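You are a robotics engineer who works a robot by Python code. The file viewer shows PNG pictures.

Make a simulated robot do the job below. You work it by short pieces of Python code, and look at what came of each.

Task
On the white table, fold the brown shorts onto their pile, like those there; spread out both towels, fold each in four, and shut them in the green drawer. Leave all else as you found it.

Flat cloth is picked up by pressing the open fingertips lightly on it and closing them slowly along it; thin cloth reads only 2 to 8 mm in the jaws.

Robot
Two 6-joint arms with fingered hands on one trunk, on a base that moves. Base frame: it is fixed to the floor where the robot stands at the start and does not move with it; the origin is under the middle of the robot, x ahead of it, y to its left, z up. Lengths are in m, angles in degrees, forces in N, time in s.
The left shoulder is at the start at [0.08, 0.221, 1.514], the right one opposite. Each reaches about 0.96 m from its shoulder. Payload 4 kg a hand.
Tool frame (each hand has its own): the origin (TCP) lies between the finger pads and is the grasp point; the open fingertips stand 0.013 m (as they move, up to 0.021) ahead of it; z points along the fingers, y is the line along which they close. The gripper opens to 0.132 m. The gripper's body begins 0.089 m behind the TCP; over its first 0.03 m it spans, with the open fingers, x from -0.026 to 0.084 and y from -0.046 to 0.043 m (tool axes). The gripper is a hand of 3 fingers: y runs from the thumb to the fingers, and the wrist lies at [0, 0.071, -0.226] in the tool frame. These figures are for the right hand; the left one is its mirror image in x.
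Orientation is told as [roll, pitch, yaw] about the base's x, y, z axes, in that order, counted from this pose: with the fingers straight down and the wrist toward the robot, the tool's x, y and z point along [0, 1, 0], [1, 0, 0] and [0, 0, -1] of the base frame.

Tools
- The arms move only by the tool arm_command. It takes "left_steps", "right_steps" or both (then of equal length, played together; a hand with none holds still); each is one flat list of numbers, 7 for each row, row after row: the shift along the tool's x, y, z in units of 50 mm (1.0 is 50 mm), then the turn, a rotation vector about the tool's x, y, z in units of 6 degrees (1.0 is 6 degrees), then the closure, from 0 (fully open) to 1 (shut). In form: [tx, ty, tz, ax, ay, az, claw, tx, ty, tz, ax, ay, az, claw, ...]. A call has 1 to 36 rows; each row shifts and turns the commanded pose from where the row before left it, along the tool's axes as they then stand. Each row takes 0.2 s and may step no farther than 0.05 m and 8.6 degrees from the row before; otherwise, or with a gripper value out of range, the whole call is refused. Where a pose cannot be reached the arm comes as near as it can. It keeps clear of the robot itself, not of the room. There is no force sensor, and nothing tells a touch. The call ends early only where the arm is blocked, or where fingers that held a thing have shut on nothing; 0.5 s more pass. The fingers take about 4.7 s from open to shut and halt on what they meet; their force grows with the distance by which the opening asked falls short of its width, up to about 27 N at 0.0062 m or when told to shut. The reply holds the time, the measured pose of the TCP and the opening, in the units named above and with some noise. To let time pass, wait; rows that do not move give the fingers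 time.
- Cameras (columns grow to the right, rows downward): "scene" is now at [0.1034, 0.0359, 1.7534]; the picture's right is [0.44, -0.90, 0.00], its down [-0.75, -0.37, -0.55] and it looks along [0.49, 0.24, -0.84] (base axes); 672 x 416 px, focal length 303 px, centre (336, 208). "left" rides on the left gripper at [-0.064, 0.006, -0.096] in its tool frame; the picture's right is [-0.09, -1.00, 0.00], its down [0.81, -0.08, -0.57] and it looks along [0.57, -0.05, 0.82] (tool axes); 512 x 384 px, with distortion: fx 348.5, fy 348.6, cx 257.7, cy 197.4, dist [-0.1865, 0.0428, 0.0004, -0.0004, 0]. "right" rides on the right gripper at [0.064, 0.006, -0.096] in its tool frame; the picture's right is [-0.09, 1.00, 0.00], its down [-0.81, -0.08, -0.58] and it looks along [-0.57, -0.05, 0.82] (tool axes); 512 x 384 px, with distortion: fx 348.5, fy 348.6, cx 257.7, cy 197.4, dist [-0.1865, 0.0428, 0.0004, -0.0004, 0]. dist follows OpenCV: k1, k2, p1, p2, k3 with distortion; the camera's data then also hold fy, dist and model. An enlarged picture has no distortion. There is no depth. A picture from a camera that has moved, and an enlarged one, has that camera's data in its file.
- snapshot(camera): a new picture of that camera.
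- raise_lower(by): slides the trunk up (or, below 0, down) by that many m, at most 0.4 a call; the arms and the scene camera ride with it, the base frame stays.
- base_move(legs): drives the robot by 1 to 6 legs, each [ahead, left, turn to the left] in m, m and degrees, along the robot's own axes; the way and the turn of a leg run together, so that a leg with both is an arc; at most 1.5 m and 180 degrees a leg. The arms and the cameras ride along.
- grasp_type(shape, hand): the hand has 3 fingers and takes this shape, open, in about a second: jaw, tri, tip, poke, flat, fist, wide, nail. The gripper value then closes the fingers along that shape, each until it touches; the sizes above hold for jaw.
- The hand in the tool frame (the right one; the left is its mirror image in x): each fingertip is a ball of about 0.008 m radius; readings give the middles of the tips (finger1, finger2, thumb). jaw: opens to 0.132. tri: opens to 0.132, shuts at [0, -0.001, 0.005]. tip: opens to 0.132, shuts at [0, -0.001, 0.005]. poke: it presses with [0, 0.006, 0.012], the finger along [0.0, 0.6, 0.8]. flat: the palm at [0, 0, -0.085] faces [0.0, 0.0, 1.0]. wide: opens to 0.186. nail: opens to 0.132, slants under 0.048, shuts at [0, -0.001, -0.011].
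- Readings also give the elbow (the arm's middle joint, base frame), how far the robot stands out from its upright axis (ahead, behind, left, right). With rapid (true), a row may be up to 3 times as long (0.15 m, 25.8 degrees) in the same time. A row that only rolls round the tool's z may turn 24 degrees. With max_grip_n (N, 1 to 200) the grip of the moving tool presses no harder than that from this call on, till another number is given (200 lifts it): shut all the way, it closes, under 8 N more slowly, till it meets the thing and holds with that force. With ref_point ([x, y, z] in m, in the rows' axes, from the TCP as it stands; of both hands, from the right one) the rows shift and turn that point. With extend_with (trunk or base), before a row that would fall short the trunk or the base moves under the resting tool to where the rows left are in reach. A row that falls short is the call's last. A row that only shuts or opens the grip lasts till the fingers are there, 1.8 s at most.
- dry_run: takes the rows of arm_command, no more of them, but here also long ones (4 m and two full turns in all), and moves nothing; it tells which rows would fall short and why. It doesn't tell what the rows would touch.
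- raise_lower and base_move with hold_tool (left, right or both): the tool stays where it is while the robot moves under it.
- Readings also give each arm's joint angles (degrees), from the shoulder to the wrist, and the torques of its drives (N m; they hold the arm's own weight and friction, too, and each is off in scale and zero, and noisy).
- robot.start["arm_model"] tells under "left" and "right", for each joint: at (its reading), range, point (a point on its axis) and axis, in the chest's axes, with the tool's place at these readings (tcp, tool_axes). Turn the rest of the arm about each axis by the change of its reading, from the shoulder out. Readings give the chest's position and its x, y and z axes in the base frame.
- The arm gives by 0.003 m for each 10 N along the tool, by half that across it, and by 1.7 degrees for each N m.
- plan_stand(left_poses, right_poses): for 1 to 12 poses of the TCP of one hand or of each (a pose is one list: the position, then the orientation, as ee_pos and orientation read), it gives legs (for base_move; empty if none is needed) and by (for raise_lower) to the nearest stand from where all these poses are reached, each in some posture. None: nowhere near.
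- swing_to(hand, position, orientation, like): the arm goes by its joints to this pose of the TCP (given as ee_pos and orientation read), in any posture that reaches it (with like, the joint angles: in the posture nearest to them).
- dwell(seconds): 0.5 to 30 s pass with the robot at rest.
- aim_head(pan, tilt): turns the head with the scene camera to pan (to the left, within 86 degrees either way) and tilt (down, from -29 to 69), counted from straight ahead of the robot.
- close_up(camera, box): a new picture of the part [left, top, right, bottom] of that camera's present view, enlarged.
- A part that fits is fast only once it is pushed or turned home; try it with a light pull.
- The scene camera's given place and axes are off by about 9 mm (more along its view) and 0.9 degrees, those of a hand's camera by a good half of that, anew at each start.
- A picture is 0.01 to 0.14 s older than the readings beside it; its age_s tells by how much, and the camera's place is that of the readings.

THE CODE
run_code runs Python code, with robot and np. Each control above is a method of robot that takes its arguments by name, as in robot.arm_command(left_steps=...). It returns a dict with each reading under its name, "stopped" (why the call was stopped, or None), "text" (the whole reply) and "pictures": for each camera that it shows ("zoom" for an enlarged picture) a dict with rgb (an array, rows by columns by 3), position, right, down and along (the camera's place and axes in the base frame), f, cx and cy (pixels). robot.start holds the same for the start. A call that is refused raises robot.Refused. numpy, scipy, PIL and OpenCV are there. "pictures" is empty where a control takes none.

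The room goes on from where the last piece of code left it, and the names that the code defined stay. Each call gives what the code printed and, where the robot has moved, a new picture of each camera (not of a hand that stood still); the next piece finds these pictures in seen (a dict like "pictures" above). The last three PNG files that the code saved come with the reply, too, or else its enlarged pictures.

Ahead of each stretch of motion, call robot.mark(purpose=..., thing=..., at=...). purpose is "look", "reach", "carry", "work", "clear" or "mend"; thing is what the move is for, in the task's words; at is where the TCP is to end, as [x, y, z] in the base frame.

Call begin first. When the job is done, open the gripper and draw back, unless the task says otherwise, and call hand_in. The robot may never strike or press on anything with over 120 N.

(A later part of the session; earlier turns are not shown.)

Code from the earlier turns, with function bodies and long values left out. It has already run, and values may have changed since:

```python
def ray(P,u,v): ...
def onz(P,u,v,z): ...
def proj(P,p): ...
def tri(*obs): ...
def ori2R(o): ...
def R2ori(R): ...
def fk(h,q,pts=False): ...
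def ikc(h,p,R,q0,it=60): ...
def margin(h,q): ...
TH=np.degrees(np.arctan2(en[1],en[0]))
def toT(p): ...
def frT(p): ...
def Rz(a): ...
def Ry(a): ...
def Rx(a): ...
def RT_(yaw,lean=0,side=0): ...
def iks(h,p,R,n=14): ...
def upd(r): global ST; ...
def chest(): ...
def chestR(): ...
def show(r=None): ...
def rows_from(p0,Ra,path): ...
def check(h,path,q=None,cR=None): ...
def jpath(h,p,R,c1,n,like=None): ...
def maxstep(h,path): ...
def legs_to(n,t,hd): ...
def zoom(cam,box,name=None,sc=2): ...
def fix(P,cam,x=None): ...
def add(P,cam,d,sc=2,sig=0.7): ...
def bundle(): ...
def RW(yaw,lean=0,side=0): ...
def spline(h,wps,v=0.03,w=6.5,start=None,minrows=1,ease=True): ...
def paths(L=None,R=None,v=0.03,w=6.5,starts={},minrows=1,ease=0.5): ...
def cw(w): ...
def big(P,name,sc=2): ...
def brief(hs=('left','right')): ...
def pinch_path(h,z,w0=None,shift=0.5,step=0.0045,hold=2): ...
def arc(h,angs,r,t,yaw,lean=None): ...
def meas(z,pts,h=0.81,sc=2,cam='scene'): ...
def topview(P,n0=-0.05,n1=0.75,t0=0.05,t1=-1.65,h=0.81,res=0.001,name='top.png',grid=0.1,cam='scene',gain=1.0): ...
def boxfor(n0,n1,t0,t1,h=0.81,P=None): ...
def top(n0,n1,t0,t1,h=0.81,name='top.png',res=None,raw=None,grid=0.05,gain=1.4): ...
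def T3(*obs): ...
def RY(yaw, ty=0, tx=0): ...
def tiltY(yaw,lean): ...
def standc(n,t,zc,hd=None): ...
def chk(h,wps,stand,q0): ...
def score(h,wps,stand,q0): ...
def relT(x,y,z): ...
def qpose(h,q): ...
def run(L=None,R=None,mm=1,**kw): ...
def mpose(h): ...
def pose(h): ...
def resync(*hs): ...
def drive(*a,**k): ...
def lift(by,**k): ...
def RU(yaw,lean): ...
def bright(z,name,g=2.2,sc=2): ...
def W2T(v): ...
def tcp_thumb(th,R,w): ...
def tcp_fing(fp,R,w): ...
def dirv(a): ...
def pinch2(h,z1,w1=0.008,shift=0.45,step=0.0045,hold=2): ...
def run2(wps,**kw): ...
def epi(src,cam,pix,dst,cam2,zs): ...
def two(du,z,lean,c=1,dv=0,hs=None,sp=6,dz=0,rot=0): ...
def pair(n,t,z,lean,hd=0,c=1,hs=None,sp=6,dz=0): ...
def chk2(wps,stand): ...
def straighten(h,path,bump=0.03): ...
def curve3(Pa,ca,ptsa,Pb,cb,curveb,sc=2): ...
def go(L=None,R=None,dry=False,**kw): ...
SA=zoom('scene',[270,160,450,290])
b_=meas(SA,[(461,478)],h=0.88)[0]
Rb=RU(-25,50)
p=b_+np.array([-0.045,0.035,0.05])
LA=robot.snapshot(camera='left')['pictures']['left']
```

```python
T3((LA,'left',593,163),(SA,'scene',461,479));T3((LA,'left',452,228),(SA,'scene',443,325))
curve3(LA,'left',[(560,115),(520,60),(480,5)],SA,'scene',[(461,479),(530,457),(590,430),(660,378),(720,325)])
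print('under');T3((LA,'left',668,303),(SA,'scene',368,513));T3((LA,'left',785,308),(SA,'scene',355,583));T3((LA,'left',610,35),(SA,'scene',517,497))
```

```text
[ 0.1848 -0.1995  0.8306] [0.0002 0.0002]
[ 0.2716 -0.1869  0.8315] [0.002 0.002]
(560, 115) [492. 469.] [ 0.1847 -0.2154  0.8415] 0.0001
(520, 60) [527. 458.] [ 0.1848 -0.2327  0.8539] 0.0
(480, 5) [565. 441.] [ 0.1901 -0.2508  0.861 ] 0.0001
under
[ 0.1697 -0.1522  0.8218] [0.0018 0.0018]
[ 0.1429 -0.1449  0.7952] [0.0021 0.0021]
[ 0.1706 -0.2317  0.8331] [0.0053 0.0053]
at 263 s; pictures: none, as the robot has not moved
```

```python
def Rzy(zdir,yhint):
    z=np.array(zdir,float);z/=np.linalg.norm(z);y=np.array(yhint,float);y-=z*(y@z);y/=np.linalg.norm(y)
    return Rz(TH)@np.c_[np.cross(y,z),y,z]
Rb=Rzy([0.8,-0.1,-0.6],[0.15,0.8,0.45])
robot.mark(purpose='work',thing='blue towel',at=frT([0.28,-0.38,1.12]).tolist())
run(L=[([0.125,-0.20,0.925],Rb,cw(.04))],R=[([0.285,-0.375,1.075],RU(100,50),1),([0.29,-0.375,1.12],RU(85,62),1)],v=0.02)
SA=zoom('scene',[270,150,450,280]);bright(SA,'a.png',g=1.4);LA=robot.snapshot(camera='left')['pictures']['left'];bright(LA,'b.png',g=1.3)
```

```text
left 15 {'err': 0.0001, 'margin': 24.1, 'maxstep': 4.8, 'elbow_z': 1.099, 'q': [-23.0, -21.0, 0.0, 114.0, 32.0, -56.0, 54.0]}
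right 15 {'err': 0.0167, 'margin': 0.0, 'maxstep': 2.9, 'elbow_z': 1.158, 'q': [8.0, 29.0, 0.0, 90.0, 25.0, -115.0, -81.0]}
Traceback (most recent call last):
  File "code96", line 7, in <module>
    run(L=[([0.125,-0.20,0.925],Rb,cw(.04))],R=[([0.285,-0.375,1.075],RU(100,50),1),([0.29,-0.375,1.12],RU(85,62),1)],v=0.02)
    ~~~^^^^^^^^^^^^^^^^^^^^^^^^^^^^^^^^^^^^^^^^^^^^^^^^^^^^^^^^^^^^^^^^^^^^^^^^^^^^^^^^^^^^^^^^^^^^^^^^^^^^^^^^^^^^^^^^^^^^^^
  File "code33", line 12, in run
    if not ok: raise RuntimeError('path not feasible; nothing moved')
               ^^^^^^^^^^^^^^^^^^^^^^^^^^^^^^^^^^^^^^^^^^^^^^^^^^^^^^
RuntimeError: path not feasible; nothing moved
at 263 s; pictures: none, as the robot has not moved
```

```python
lift(0.09)
run(L=[([0.12,-0.215,0.93],Rb,cw(.04))],v=0.02)
SA=zoom('scene',[270,150,450,290]);bright(SA,'a.png',g=1.4);LA=robot.snapshot(camera='left')['pictures']['left'];bright(LA,'b.png',g=1.3)
```

```text
left 15 {'err': 0.0, 'margin': 24.6, 'maxstep': 4.4, 'elbow_z': 1.189, 'q': [-27.0, -19.0, 0.0, 98.0, 36.0, -43.0, 48.0]}
l [ 0.1202 -0.2154  0.9312] [-50.6, -20.1, 56.6] w 0.0398 tq 3.87 6.57 0.6 tipz [0.0048, 0.0067, 0.0052] tipy [0.0288, 0.029, -0.0297]
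at 268 s; pictures: scene, right, left, a.png, b.png
```

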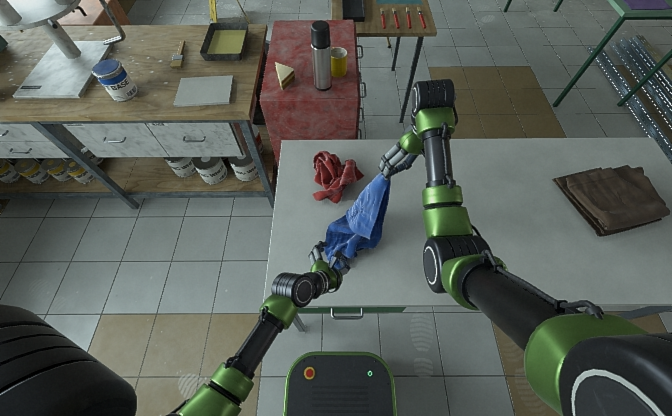

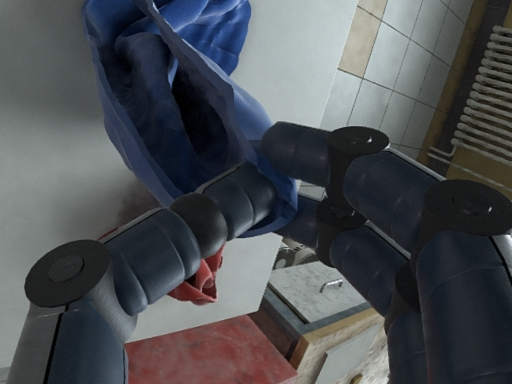

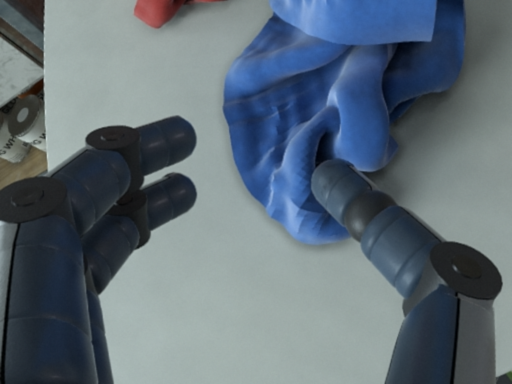

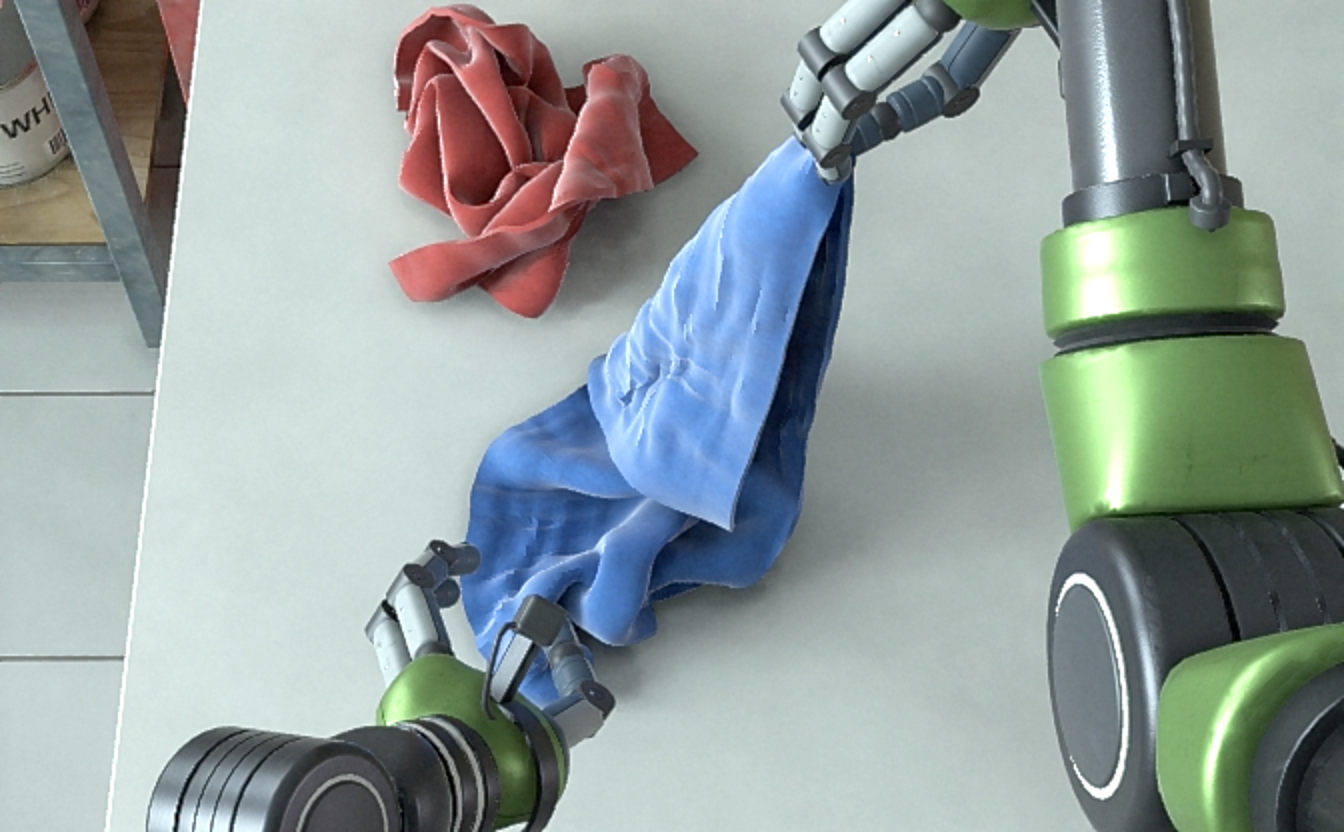

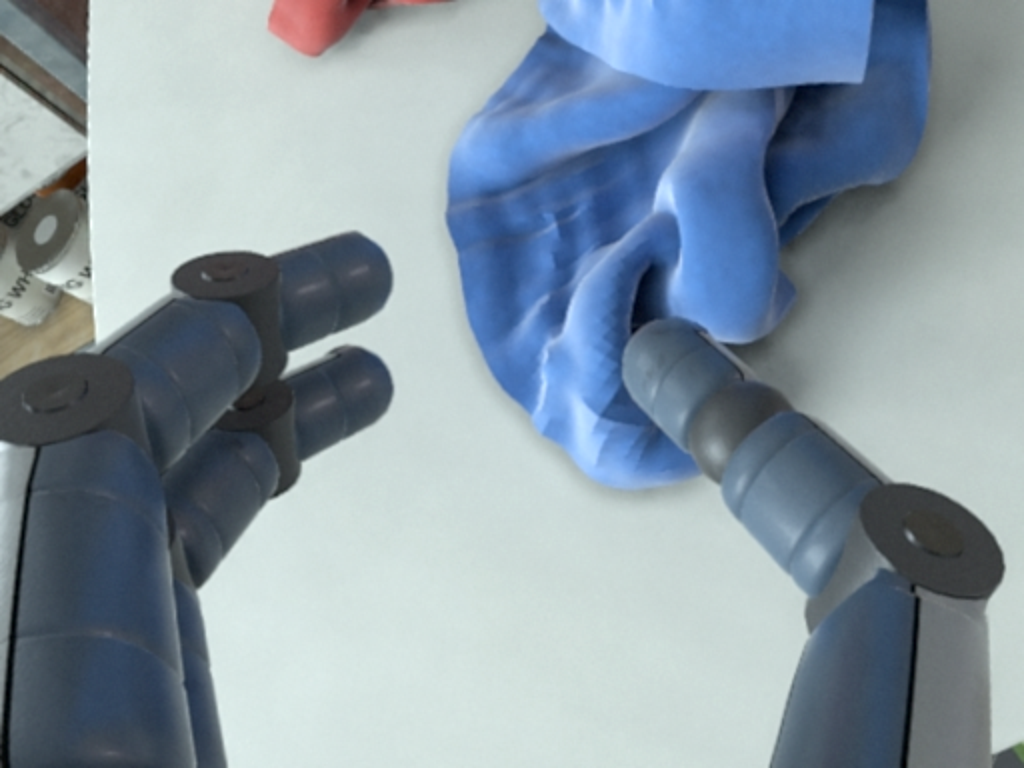

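```python
B=T3((LA,'left',863,82),(SA,'scene',730,530))
e1=curve3(LA,'left',[(868,40),(873,2)],SA,'scene',[(730,530),(738,490),(765,400),(790,310)])
e2=curve3(LA,'left',[(790,86),(700,90),(620,68),(550,25)],SA,'scene',[(730,530),(690,514),(645,496),(615,468),(597,420),(588,375)])
LA2=zoom('left',[380,0,480,75]);bright(LA2,'a.png',g=1.3)
```

```text
[ 0.2007 -0.3432  0.8454] [0.0029 0.0029]
(868, 40) [731. 525.] [ 0.1958 -0.3405  0.8681] 0.0001
(873, 2) [733. 513.] [ 0.1967 -0.3405  0.8825] 0.0001
(790, 86) [703. 519.] [ 0.2172 -0.3287  0.8301] 0.0001
(700, 90) [651. 499.] [ 0.2296 -0.299   0.8317] 0.0
(620, 68) [613. 462.] [ 0.2521 -0.277   0.8341] 0.0001
(550, 25) [591. 390.] [ 0.3145 -0.2656  0.8088] 0.0
at 268 s; pictures: a.png
```

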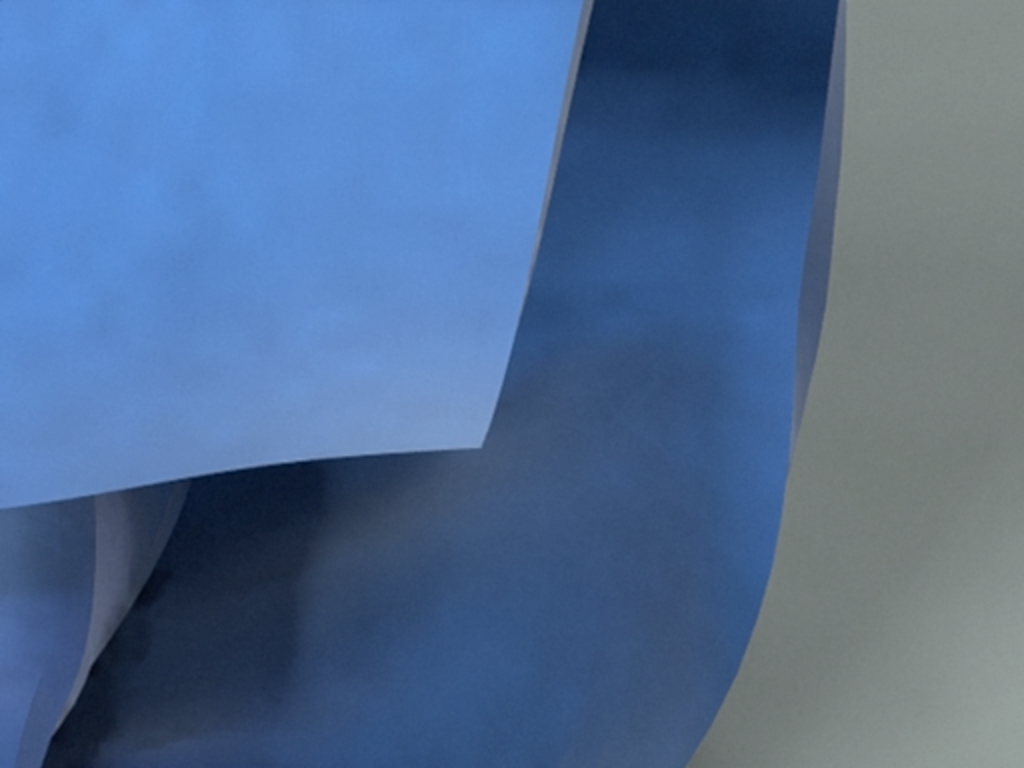

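```python
Rb=Rzy([0.69,0.32,-0.64],[-0.42,0.906,0.0]);zb=W2T(Rb[:,2]);gB=np.array([0.21,-0.327,0.868])
robot.mark(purpose='reach',thing='blue towel',at=frT(gB).tolist())
run(L=[(gB-0.075*zb+[0,0.02,0.01],Rzy([0.73,0.2,-0.63],[-0.27,0.92,0.12]),cw(.044)),(gB-0.042*zb,Rb,cw(.044))],v=0.02)
LB2=robot.snapshot(camera='left')['pictures']['left'];bright(LB2,'a.png',g=1.3)
print(proj(fix(LB2,'left'),frT(B))*2,proj(fix(LB2,'left'),frT(gB))*2)
```

```text
left 11 {'err': 0.1383, 'margin': 0.0, 'maxstep': 18.1, 'elbow_z': 1.181, 'q': [-54.0, 11.0, 0.0, 59.0, -65.0, -30.0, 172.0]}
Traceback (most recent call last):
  File "code99", line 4, in <module>
    run(L=[(gB-0.075*zb+[0,0.02,0.01],Rzy([0.73,0.2,-0.63],[-0.27,0.92,0.12]),cw(.044)),(gB-0.042*zb,Rb,cw(.044))],v=0.02)
    ~~~^^^^^^^^^^^^^^^^^^^^^^^^^^^^^^^^^^^^^^^^^^^^^^^^^^^^^^^^^^^^^^^^^^^^^^^^^^^^^^^^^^^^^^^^^^^^^^^^^^^^^^^^^^^^^^^^^^^
  File "code33", line 12, in run
    if not ok: raise RuntimeError('path not feasible; nothing moved')
               ^^^^^^^^^^^^^^^^^^^^^^^^^^^^^^^^^^^^^^^^^^^^^^^^^^^^^^
RuntimeError: path not feasible; nothing moved
at 268 s; pictures: none, as the robot has not moved
```

```python
def Rhp(hd,pitch,roll):  # fingers toward heading hd, pitched down; roll 0: y up, +90: y to the left
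    z=np.cos(np.radians(pitch))*dirv(hd)+[0,0,-np.sin(np.radians(pitch))];l=dirv(hd+90);up=np.cross(z,l)
    return Rzy(z,np.cos(np.radians(roll))*up+np.sin(np.radians(roll))*l)
for hd,pi_,ro in [(25,15,90),(25,25,70),(25,40,70),(10,20,90),(10,30,75),(25,65,90),(35,20,70),(20,20,80)]:
    R_=Rhp(hd,pi_,ro);zb=W2T(R_[:,2]);pl,_=paths([(gB-0.045*zb,R_,0),(gB,R_,0)]);print(hd,pi_,ro,check('left',pl))
```

```text
25 15 90 {'err': np.float64(0.4351), 'margin': np.float64(0.0), 'maxstep': np.float64(29.0), 'elbow_z': np.float64(1.181), 'q': [-62.0, 33.0, 0.0, 2.0, -129.0, -56.0, 172.0]}
25 25 70 {'err': np.float64(0.1837), 'margin': np.float64(0.0), 'maxstep': np.float64(9.4), 'elbow_z': np.float64(1.181), 'q': [-54.0, 22.0, 0.0, 30.0, -94.0, -28.0, 172.0]}
25 40 70 {'err': np.float64(0.0), 'margin': np.float64(19.0), 'maxstep': np.float64(7.0), 'elbow_z': np.float64(1.181), 'q': [-47.0, 14.0, 0.0, 52.0, -36.0, -24.0, 153.0]}
10 20 90 {'err': np.float64(0.4916), 'margin': np.float64(0.0), 'maxstep': np.float64(29.6), 'elbow_z': np.float64(1.181), 'q': [-61.0, 25.0, 0.0, 8.0, -145.0, -50.0, 172.0]}
10 30 75 {'err': np.float64(0.0002), 'margin': np.float64(3.7), 'maxstep': np.float64(7.8), 'elbow_z': np.float64(1.181), 'q': [-45.0, 9.0, 0.0, 52.0, -64.0, -8.0, 168.0]}
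25 65 90 {'err': np.float64(0.0002), 'margin': np.float64(22.9), 'maxstep': np.float64(7.1), 'elbow_z': np.float64(1.181), 'q': [-39.0, 14.0, 0.0, 60.0, -1.0, -28.0, 146.0]}
35 20 70 {'err': np.float64(0.2233), 'margin': np.float64(0.0), 'maxstep': np.float64(15.1), 'elbow_z': np.float64(1.181), 'q': [-58.0, 30.0, 0.0, 15.0, -99.0, -39.0, 172.0]}
20 20 80 {'err': np.float64(0.3561), 'margin': np.float64(0.0), 'maxstep': np.float64(20.9), 'elbow_z': np.float64(1.181), 'q': [-59.0, 22.0, 0.0, 21.0, -123.0, -37.0, 172.0]}
at 268 s; pictures: none, as the robot has not moved
```

```python
Rb=Rhp(22,45,72);zb=W2T(Rb[:,2])
run(L=[(gB-0.075*zb+[0,0.03,0.0],Rhp(12,43,68),cw(.044)),(gB-0.042*zb,Rb,cw(.044))],v=0.02)
LB2=robot.snapshot(camera='left')['pictures']['left'];bright(LB2,'a.png',g=1.3)
print(proj(fix(LB2,'left'),frT(B))*2,proj(fix(LB2,'left'),frT(gB))*2)
```

```text
left 10 {'err': 0.0, 'margin': 32.9, 'maxstep': 10.8, 'elbow_z': 1.181, 'q': [-48.0, 8.0, 0.0, 68.0, -19.0, -31.0, 139.0]}
l [ 0.182  -0.338   0.8977] [-43.5, -12.7, 88.3] w 0.0416 tq 13.47 6.49 0.57 tipz [0.0053, 0.0067, 0.005] tipy [0.0297, 0.029, -0.0315]
[579.0749 327.8036] [510.596  250.6132]
at 271 s; pictures: scene, left, a.png
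```

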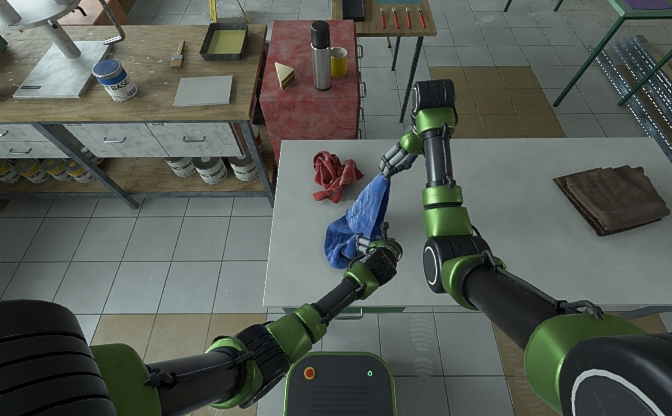

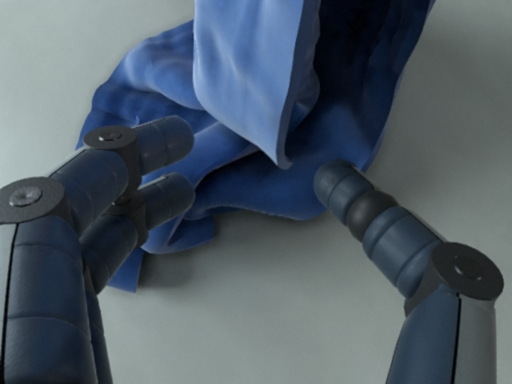

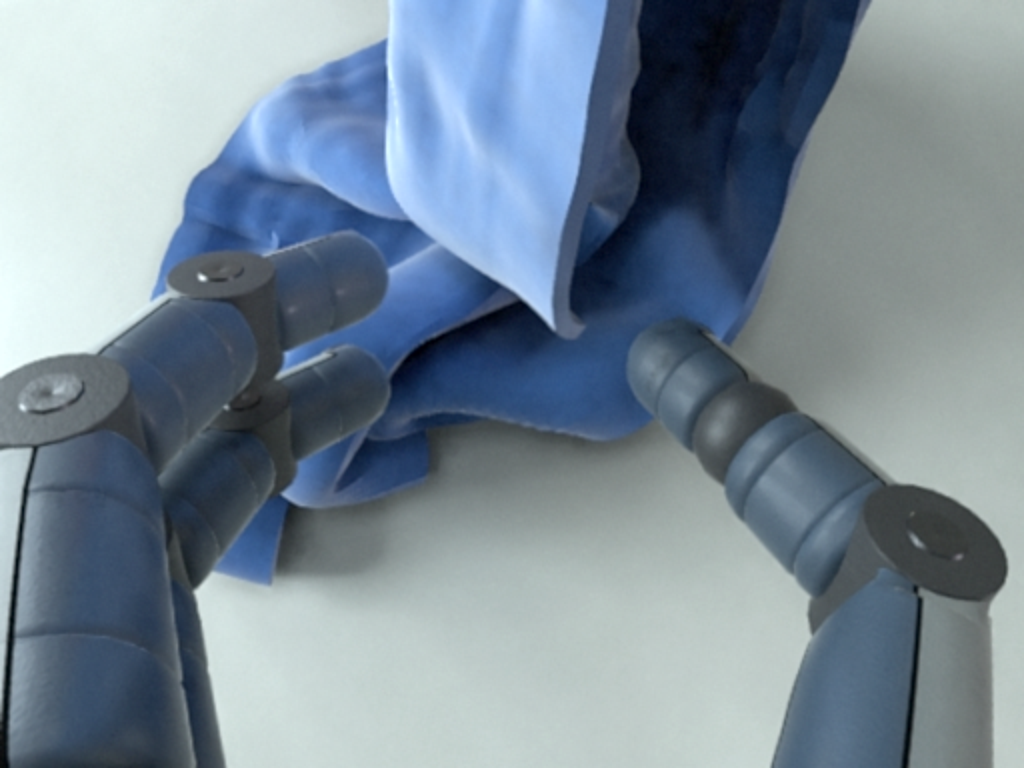

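```python
T3((LA,'left',863,82),(LB2,'left',568,337))
run(L=[(gB+[0,0,-0.001],Rb,cw(.034))],v=0.012)
bright(robot.snapshot(camera='left')['pictures']['left'],'b.png',g=1.3,sc=1)
p,R_=pose('left');go([(p,R_,1.0)]);brief(['left'])
bright(robot.snapshot(camera='left')['pictures']['left'],'a.png',g=1.3)
```

```text
[ 0.1965 -0.3417  0.8484] [0.0009 0.0009]
left 5 {'err': 0.0002, 'margin': 33.4, 'maxstep': 2.8, 'elbow_z': 1.193, 'q': [-44.0, 12.0, 0.0, 57.0, -18.0, -24.0, 136.0]}
l [ 0.2095 -0.3258  0.867 ] [-43.5, -12.8, 88.3] w 0.0342 tq 15.69 5.78 0.59 tipz [0.005, 0.0048, 0.0036] tipy [0.0253, 0.0257, -0.0259]
l [ 0.2094 -0.326   0.8672] [-43.5, -12.7, 88.3] w 0.0 tq 14.37 6.65 0.54 tipz [0.0051, 0.0053, 0.0049] tipy [0.0052, 0.0038, -0.0076]
at 275 s; pictures: scene, left, b.png, a.png
```

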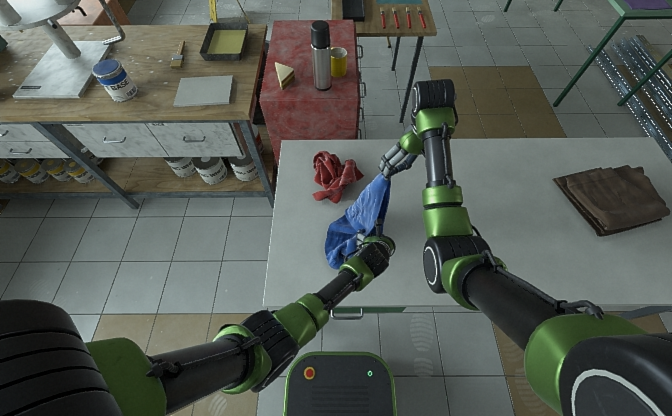

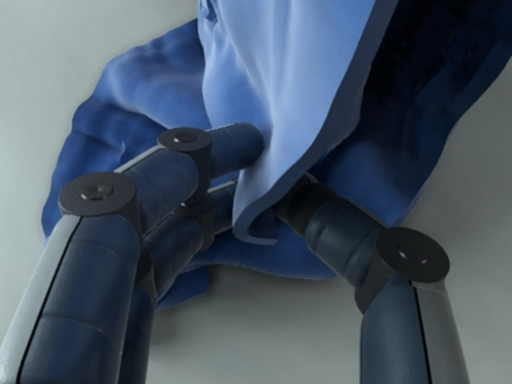

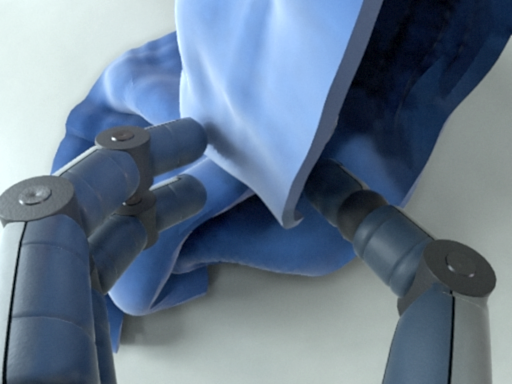

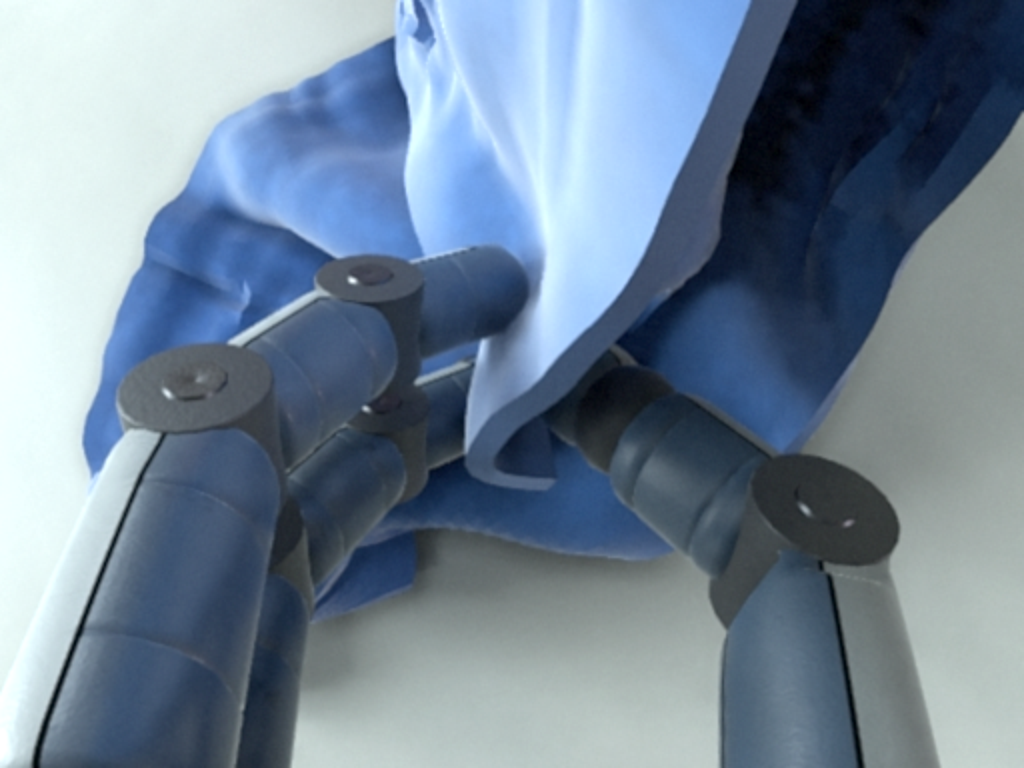

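```python
def swing2(A1,dir1,RL1,RR1,d1,n=30,lead=1.0,likeL=None,likeR=None):
    A0=toT(pose('right')[0]);B0=toT(pose('left')[0]);d0=np.linalg.norm(B0-A0);e0=(B0-A0)/d0;e1=np.array(dir1,float)/np.linalg.norm(dir1)
    B1=np.array(A1)+d1*e1;jl=jpath('left',frT(B1),RL1,1,n,like=likeL);jr=jpath('right',frT(A1),RR1,1,n,like=likeR)
    om=np.arccos(np.clip(e0@e1,-1,1));L=[];R=[]
    for k in range(1,n+1):
        s=k/n;s=0.5*s+0.5*(3*s*s-2*s**3);a=A0+(np.array(A1)-A0)*s**lead
        e=(np.sin((1-s)*om)*e0+np.sin(s*om)*e1)/np.sin(om);d=d0+(d1-d0)*s-0.012*np.sin(np.pi*s)
        L.append((frT(a+d*e),jl[k-1][1],1));R.append((frT(a),jr[k-1][1],1))
    return L,R
pl,pr=swing2([0.30,-0.50,1.36],[0,1,0],Rhp(-20,8,0),Rhp(25,8,0),0.258,n=30,likeL=[-10,20,0,110,0,-90,0],likeR=[0,20,0,110,20,-90,-20])
for a,b in zip(pl[::4],pr[::4]): print(toT(a[0]),toT(b[0]))
go(pl,pr,dry=True)
```

```text
[ 0.211  -0.3228  0.8733] [ 0.271  -0.3735  1.1245]
[ 0.2173 -0.3011  0.9114] [ 0.274  -0.3866  1.149 ]
[ 0.2272 -0.2761  0.9691] [ 0.2781 -0.4044  1.182 ]
[ 0.2404 -0.254   1.0428] [ 0.2828 -0.4249  1.2201]
[ 0.2558 -0.2388  1.1263] [ 0.2877 -0.4463  1.26  ]
[ 0.2717 -0.2322  1.2117] [ 0.2924 -0.4667  1.2981]
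[ 0.2865 -0.2338  1.2896] [ 0.2964 -0.4845  1.3311]
[ 0.2979 -0.2403  1.3492] [ 0.2995 -0.4976  1.3556]
left 30 {'err': np.float64(0.0002), 'margin': np.float64(13.6), 'maxstep': np.float64(6.1), 'elbow_z': np.float64(1.182), 'q': [-23.0, 17.0, 0.0, 127.0, -2.0, -101.0, 2.0]} [0.022 4.261]
right 30 {'err': np.float64(0.0002), 'margin': np.float64(0.8), 'maxstep': np.float64(3.8), 'elbow_z': np.float64(1.209), 'q': [19.0, 17.0, 0.0, 127.0, 29.0, -108.0, -26.0]} [0.011 4.231]
every row is in reach
left fingertips at the last pose, as now bent (base frame): [[1.025, 0.39, 1.364], [1.038, 0.41, 1.363], [1.029, 0.402, 1.352]]
right fingertips at the last pose, as now bent (base frame): [[0.981, 0.163, 1.368], [0.987, 0.139, 1.366], [0.978, 0.15, 1.357]]
at 275 s; pictures: scene
```

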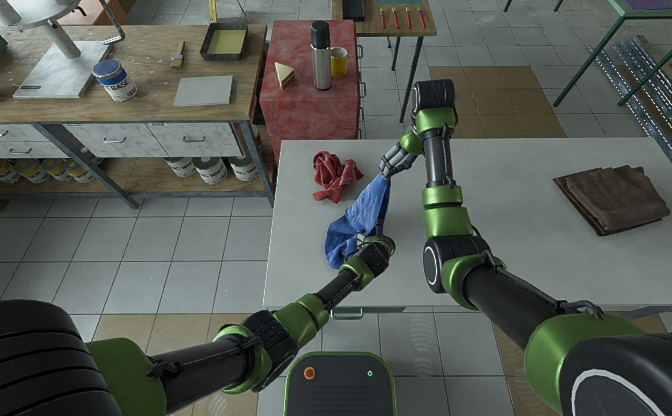

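```python
robot.mark(purpose='work',thing='blue towel',at=frT([0.30,-0.5,1.36]).tolist())
go(pl,pr);brief()
SA=zoom('scene',[200,40,560,300]);bright(SA,'a.png',g=1.3)
```

```text
l [ 0.3002 -0.2424  1.36  ] [0.5, -82.0, -31.2] w 0.0 tq 15.56 5.51 0.85 tipz [0.0051, 0.0053, 0.0034] tipy [0.0052, 0.0038, -0.0066]
r [ 0.3002 -0.501   1.3598] [0.8, -81.9, 14.0] w 0.0072 tq 13.85 6.03 0.9 tipz [0.0033, 0.0035, -0.0021] tipy [0.0088, 0.0069, -0.0021]
at 281 s; pictures: scene, right, left, a.png
```

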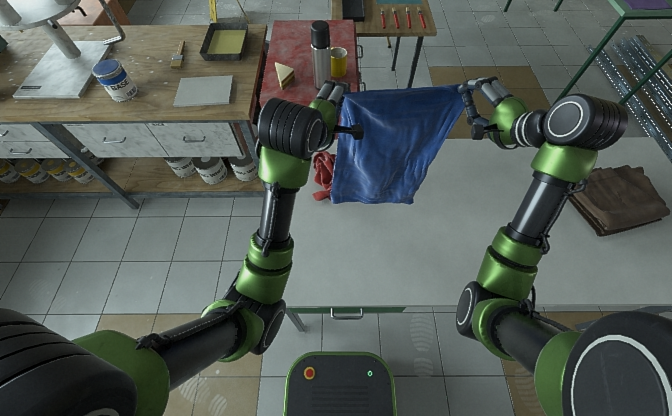

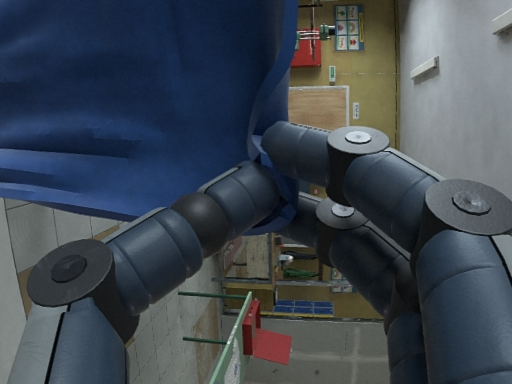

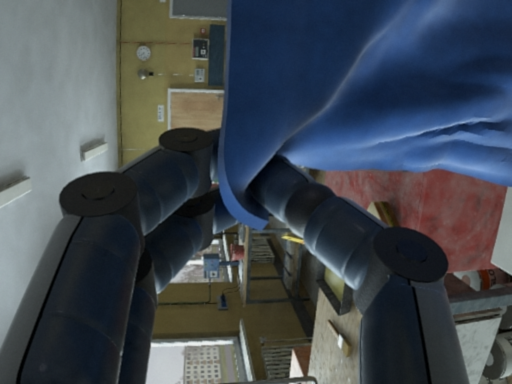

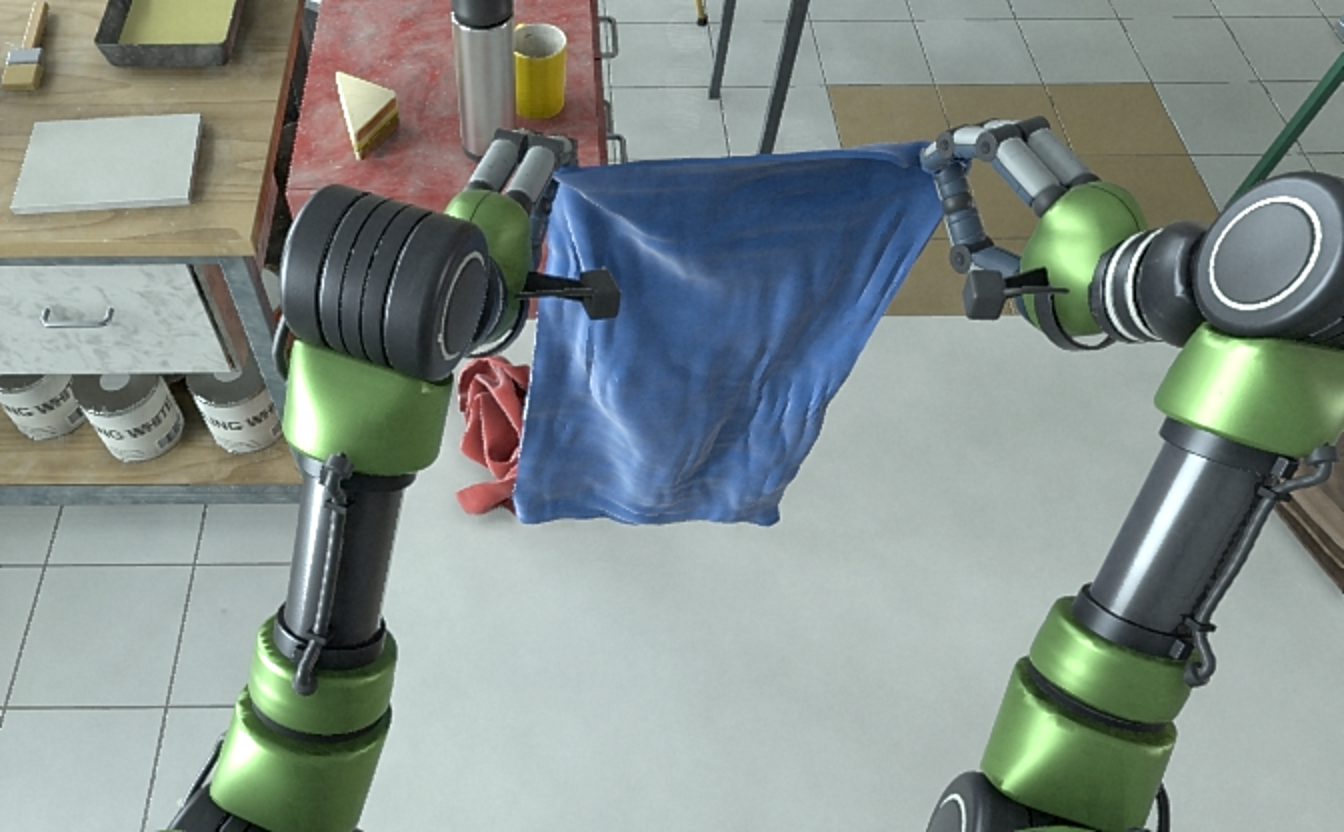

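```python
for zz in(0.85,0.87,0.89): meas(SA,[(520,523),(778,523)],h=zz)
robot.mark(purpose='carry',thing='blue towel',at=frT([0.63,-0.98,1.33]).tolist())
drive(-0.31,-0.84)
TB=-0.85;HW=0.13
def tw(n,z,pitch,c=1,t=None,hw=None,sp=20):
    t=TB if t is None else t;hw=hw or HW
    return (np.array([n,t+hw,z]),Rhp(-sp,pitch,0),c),(np.array([n,t-hw,z]),Rhp(sp,pitch,0),c)
run2([tw(0.63,1.335,12)],v=0.028)
SA=zoom('scene',[220,20,470,200]);bright(SA,'a.png',g=1.3)
```

```text
(520, 523) [ 0.3432 -0.2148  0.85  ]
(778, 523) [ 0.3429 -0.5058  0.85  ]
(520, 523) [ 0.3312 -0.2153  0.87  ]
(778, 523) [ 0.3309 -0.5     0.87  ]
(520, 523) [ 0.3192 -0.2157  0.89  ]
(778, 523) [ 0.3188 -0.4942  0.89  ]
left 15 {'err': 0.0, 'margin': 14.3, 'maxstep': 6.4, 'elbow_z': 1.212, 'q': [-3.0, 56.0, 0.0, 53.0, 11.0, -72.0, -17.0]}
right 15 {'err': 0.0, 'margin': 7.6, 'maxstep': 6.4, 'elbow_z': 1.213, 'q': [-1.0, 55.0, 0.0, 54.0, 12.0, -73.0, -19.0]}
l [ 0.63   -0.7212  1.3347] [0.9, -78.2, -31.4] w 0.0 tq 28.92 7.4 0.67 tipz [0.0051, 0.0053, 0.0034] tipy [0.0052, 0.0038, -0.0066]
r [ 0.6307 -0.9804  1.3352] [-0.3, -77.8, 9.9] w 0.0072 tq 25.6 8.4 0.71 tipz [0.0033, 0.0035, -0.0021] tipy [0.0088, 0.0069, -0.0021]
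at 290 s; pictures: scene, right, left, a.png
```

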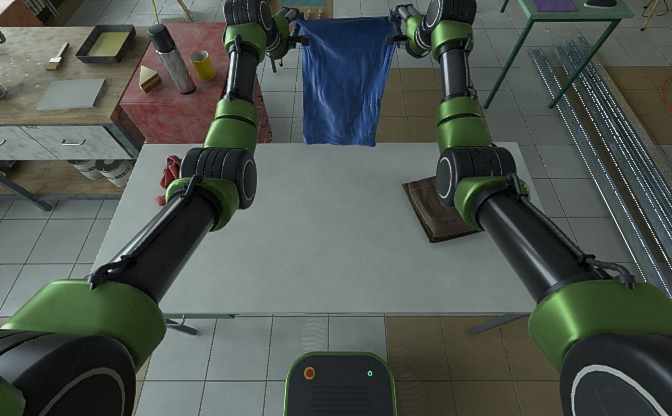

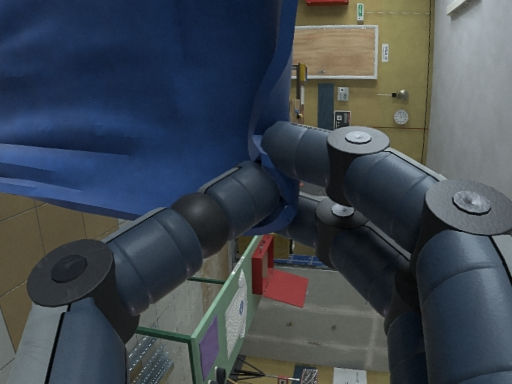

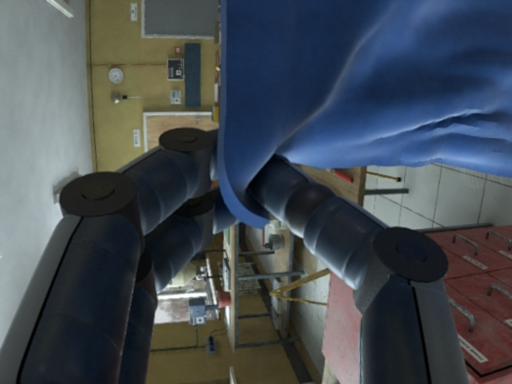

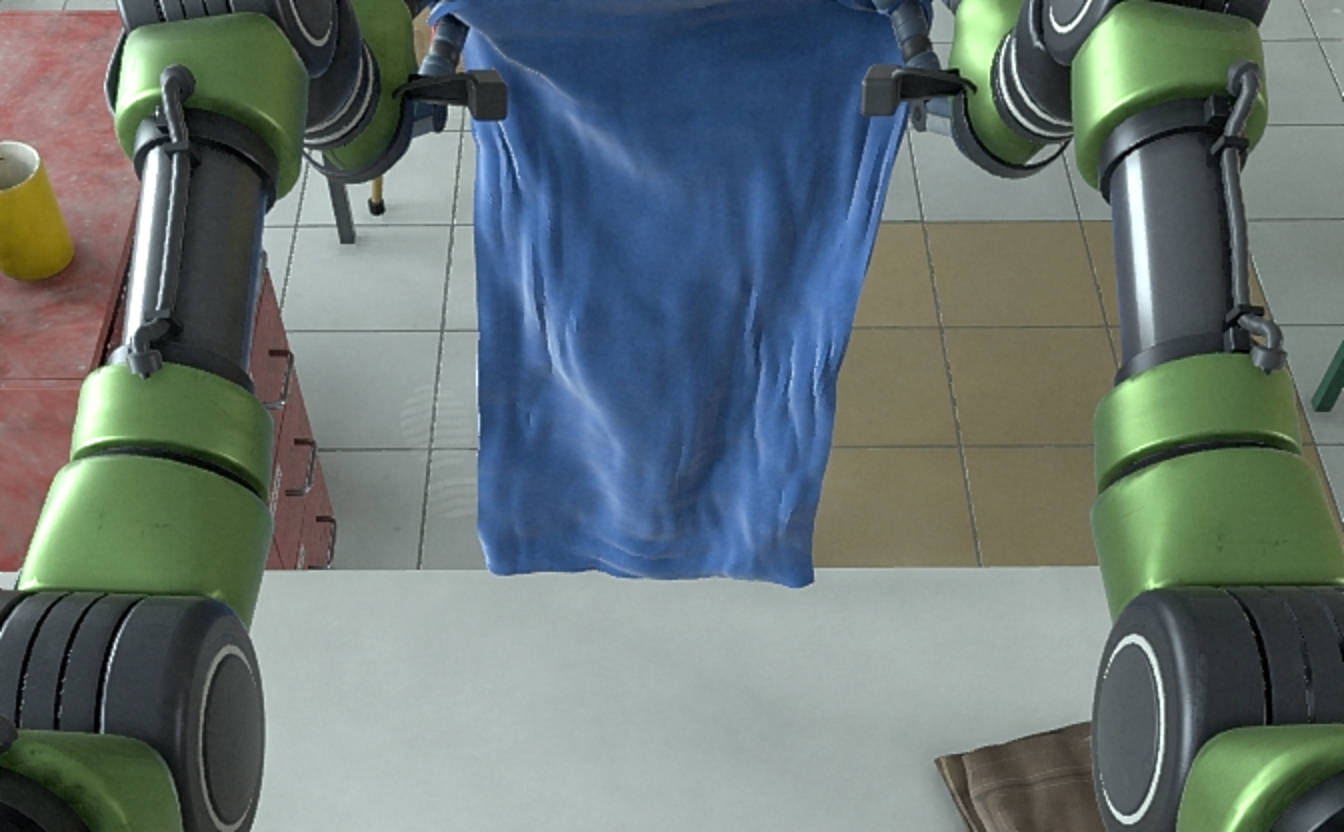

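```python
robot.mark(purpose='work',thing='blue towel',at=frT([0.1,-0.98,0.84]).tolist())
run2([tw(0.60,1.285,12),tw(0.45,1.16,18),tw(0.28,1.0,27),tw(0.15,0.88,35),tw(0.10,0.836,38)],v=0.028)
z=top(-0.05,0.72,-0.5,-1.2,h=0.805,raw='a.png',gain=1.2)
```

```text
left 33 {'err': 0.0002, 'margin': 36.1, 'maxstep': 3.7, 'elbow_z': 1.181, 'q': [-16.0, -20.0, 0.0, 89.0, 1.0, -56.0, -5.0]}
right 33 {'err': 0.0002, 'margin': 35.5, 'maxstep': 3.7, 'elbow_z': 1.18, 'q': [-9.0, -21.0, 0.0, 89.0, 3.0, -56.0, -12.0]}
l [ 0.0993 -0.7207  0.8365] [-0.1, -52.0, -30.4] w 0.0 tq 0.88 5.77 0.31 tipz [0.0051, 0.0061, 0.0034] tipy [0.0052, 0.0052, -0.0066]
r [ 0.1005 -0.9804  0.8358] [-0.1, -52.1, 9.9] w 0.0072 tq 1.84 6.89 0.26 tipz [0.0031, 0.0035, -0.0021] tipy [0.0104, 0.0069, -0.0021]
at 297 s; pictures: scene, right, left, a.png, top.png
```

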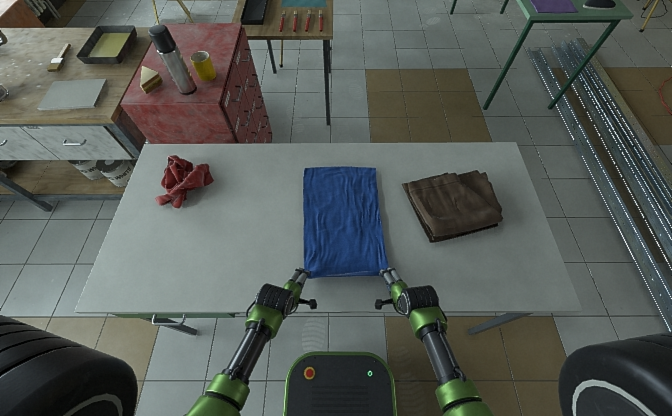

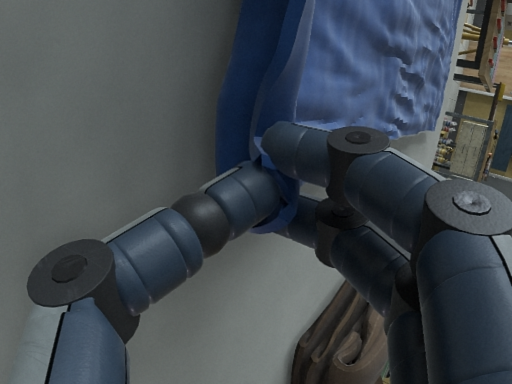

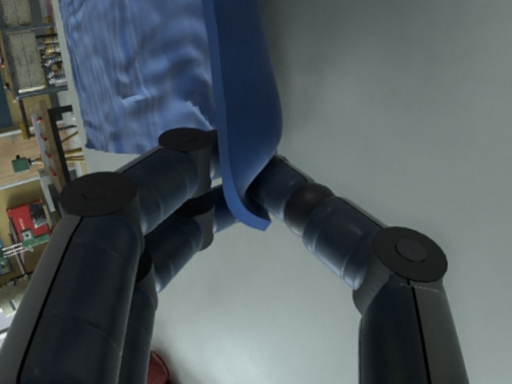

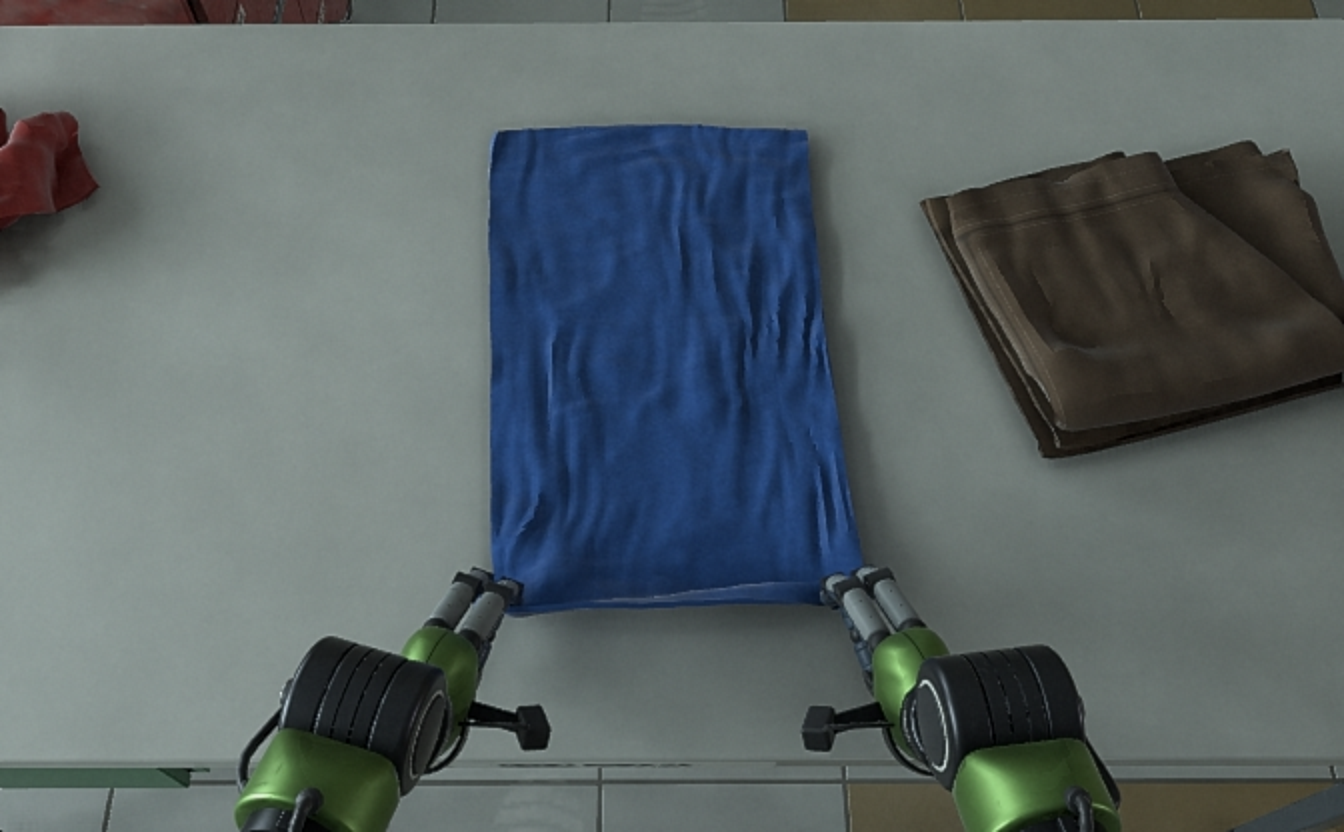

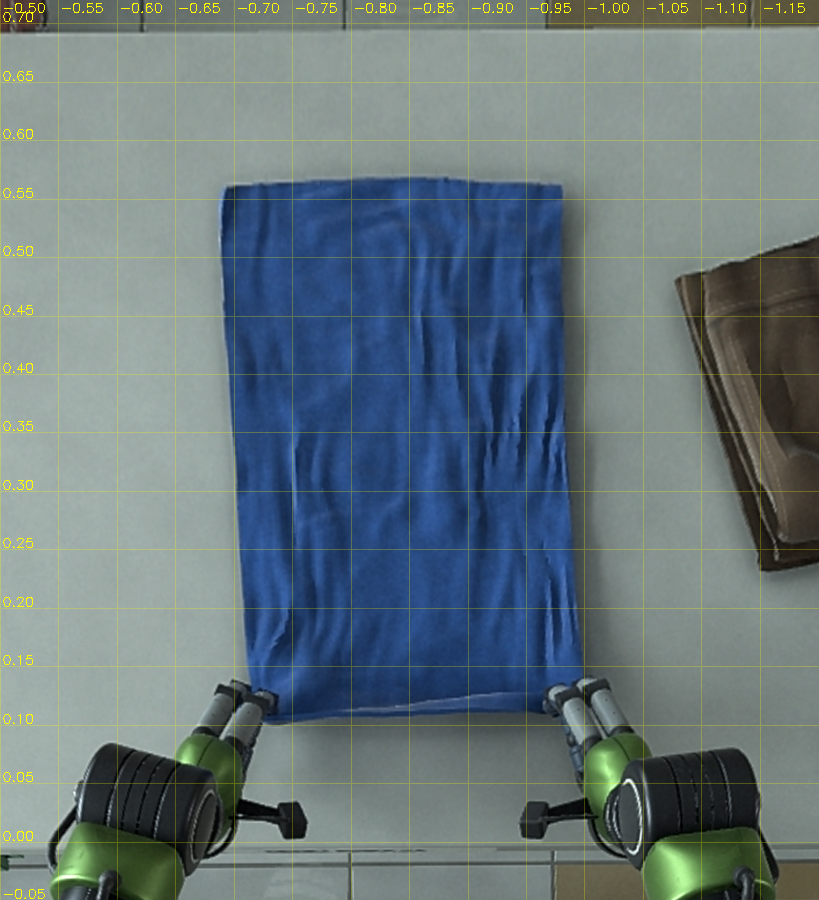

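```python
robot.mark(purpose='clear',thing='blue towel',at=frT([0.04,-1.01,0.9]).tolist())
run2([tw(0.085,0.83,36),tw(0.08,0.836,36,c=cw(.03)),tw(0.045,0.842,36,c=cw(.036),hw=0.15),tw(0.04,0.89,36,c=cw(.04),hw=0.16)],v=0.02,ease=0.2)
z=top(-0.05,0.72,-0.5,-1.2,h=0.805,raw='a.png',gain=1.2)
```

```text
left 12 {'err': 0.0, 'margin': 33.1, 'maxstep': 4.4, 'elbow_z': 1.195, 'q': [-10.0, -33.0, 0.0, 105.0, 3.0, -58.0, -11.0]}
right 12 {'err': 0.0, 'margin': 32.7, 'maxstep': 4.3, 'elbow_z': 1.197, 'q': [0.0, -33.0, 0.0, 105.0, 5.0, -59.0, -22.0]}
l [ 0.0397 -0.6907  0.8895] [0.2, -54.1, -30.7] w 0.0384 tq -2.57 6.01 0.38 tipz [0.0051, 0.0055, 0.0044] tipy [0.0274, 0.0281, -0.0292]
r [ 0.0409 -1.01    0.8885] [0.2, -54.0, 9.6] w 0.039 tq -1.56 6.74 0.42 tipz [0.0054, 0.0058, 0.0048] tipy [0.0278, 0.0282, -0.0296]
at 301 s; pictures: scene, right, left, a.png, top.png
```

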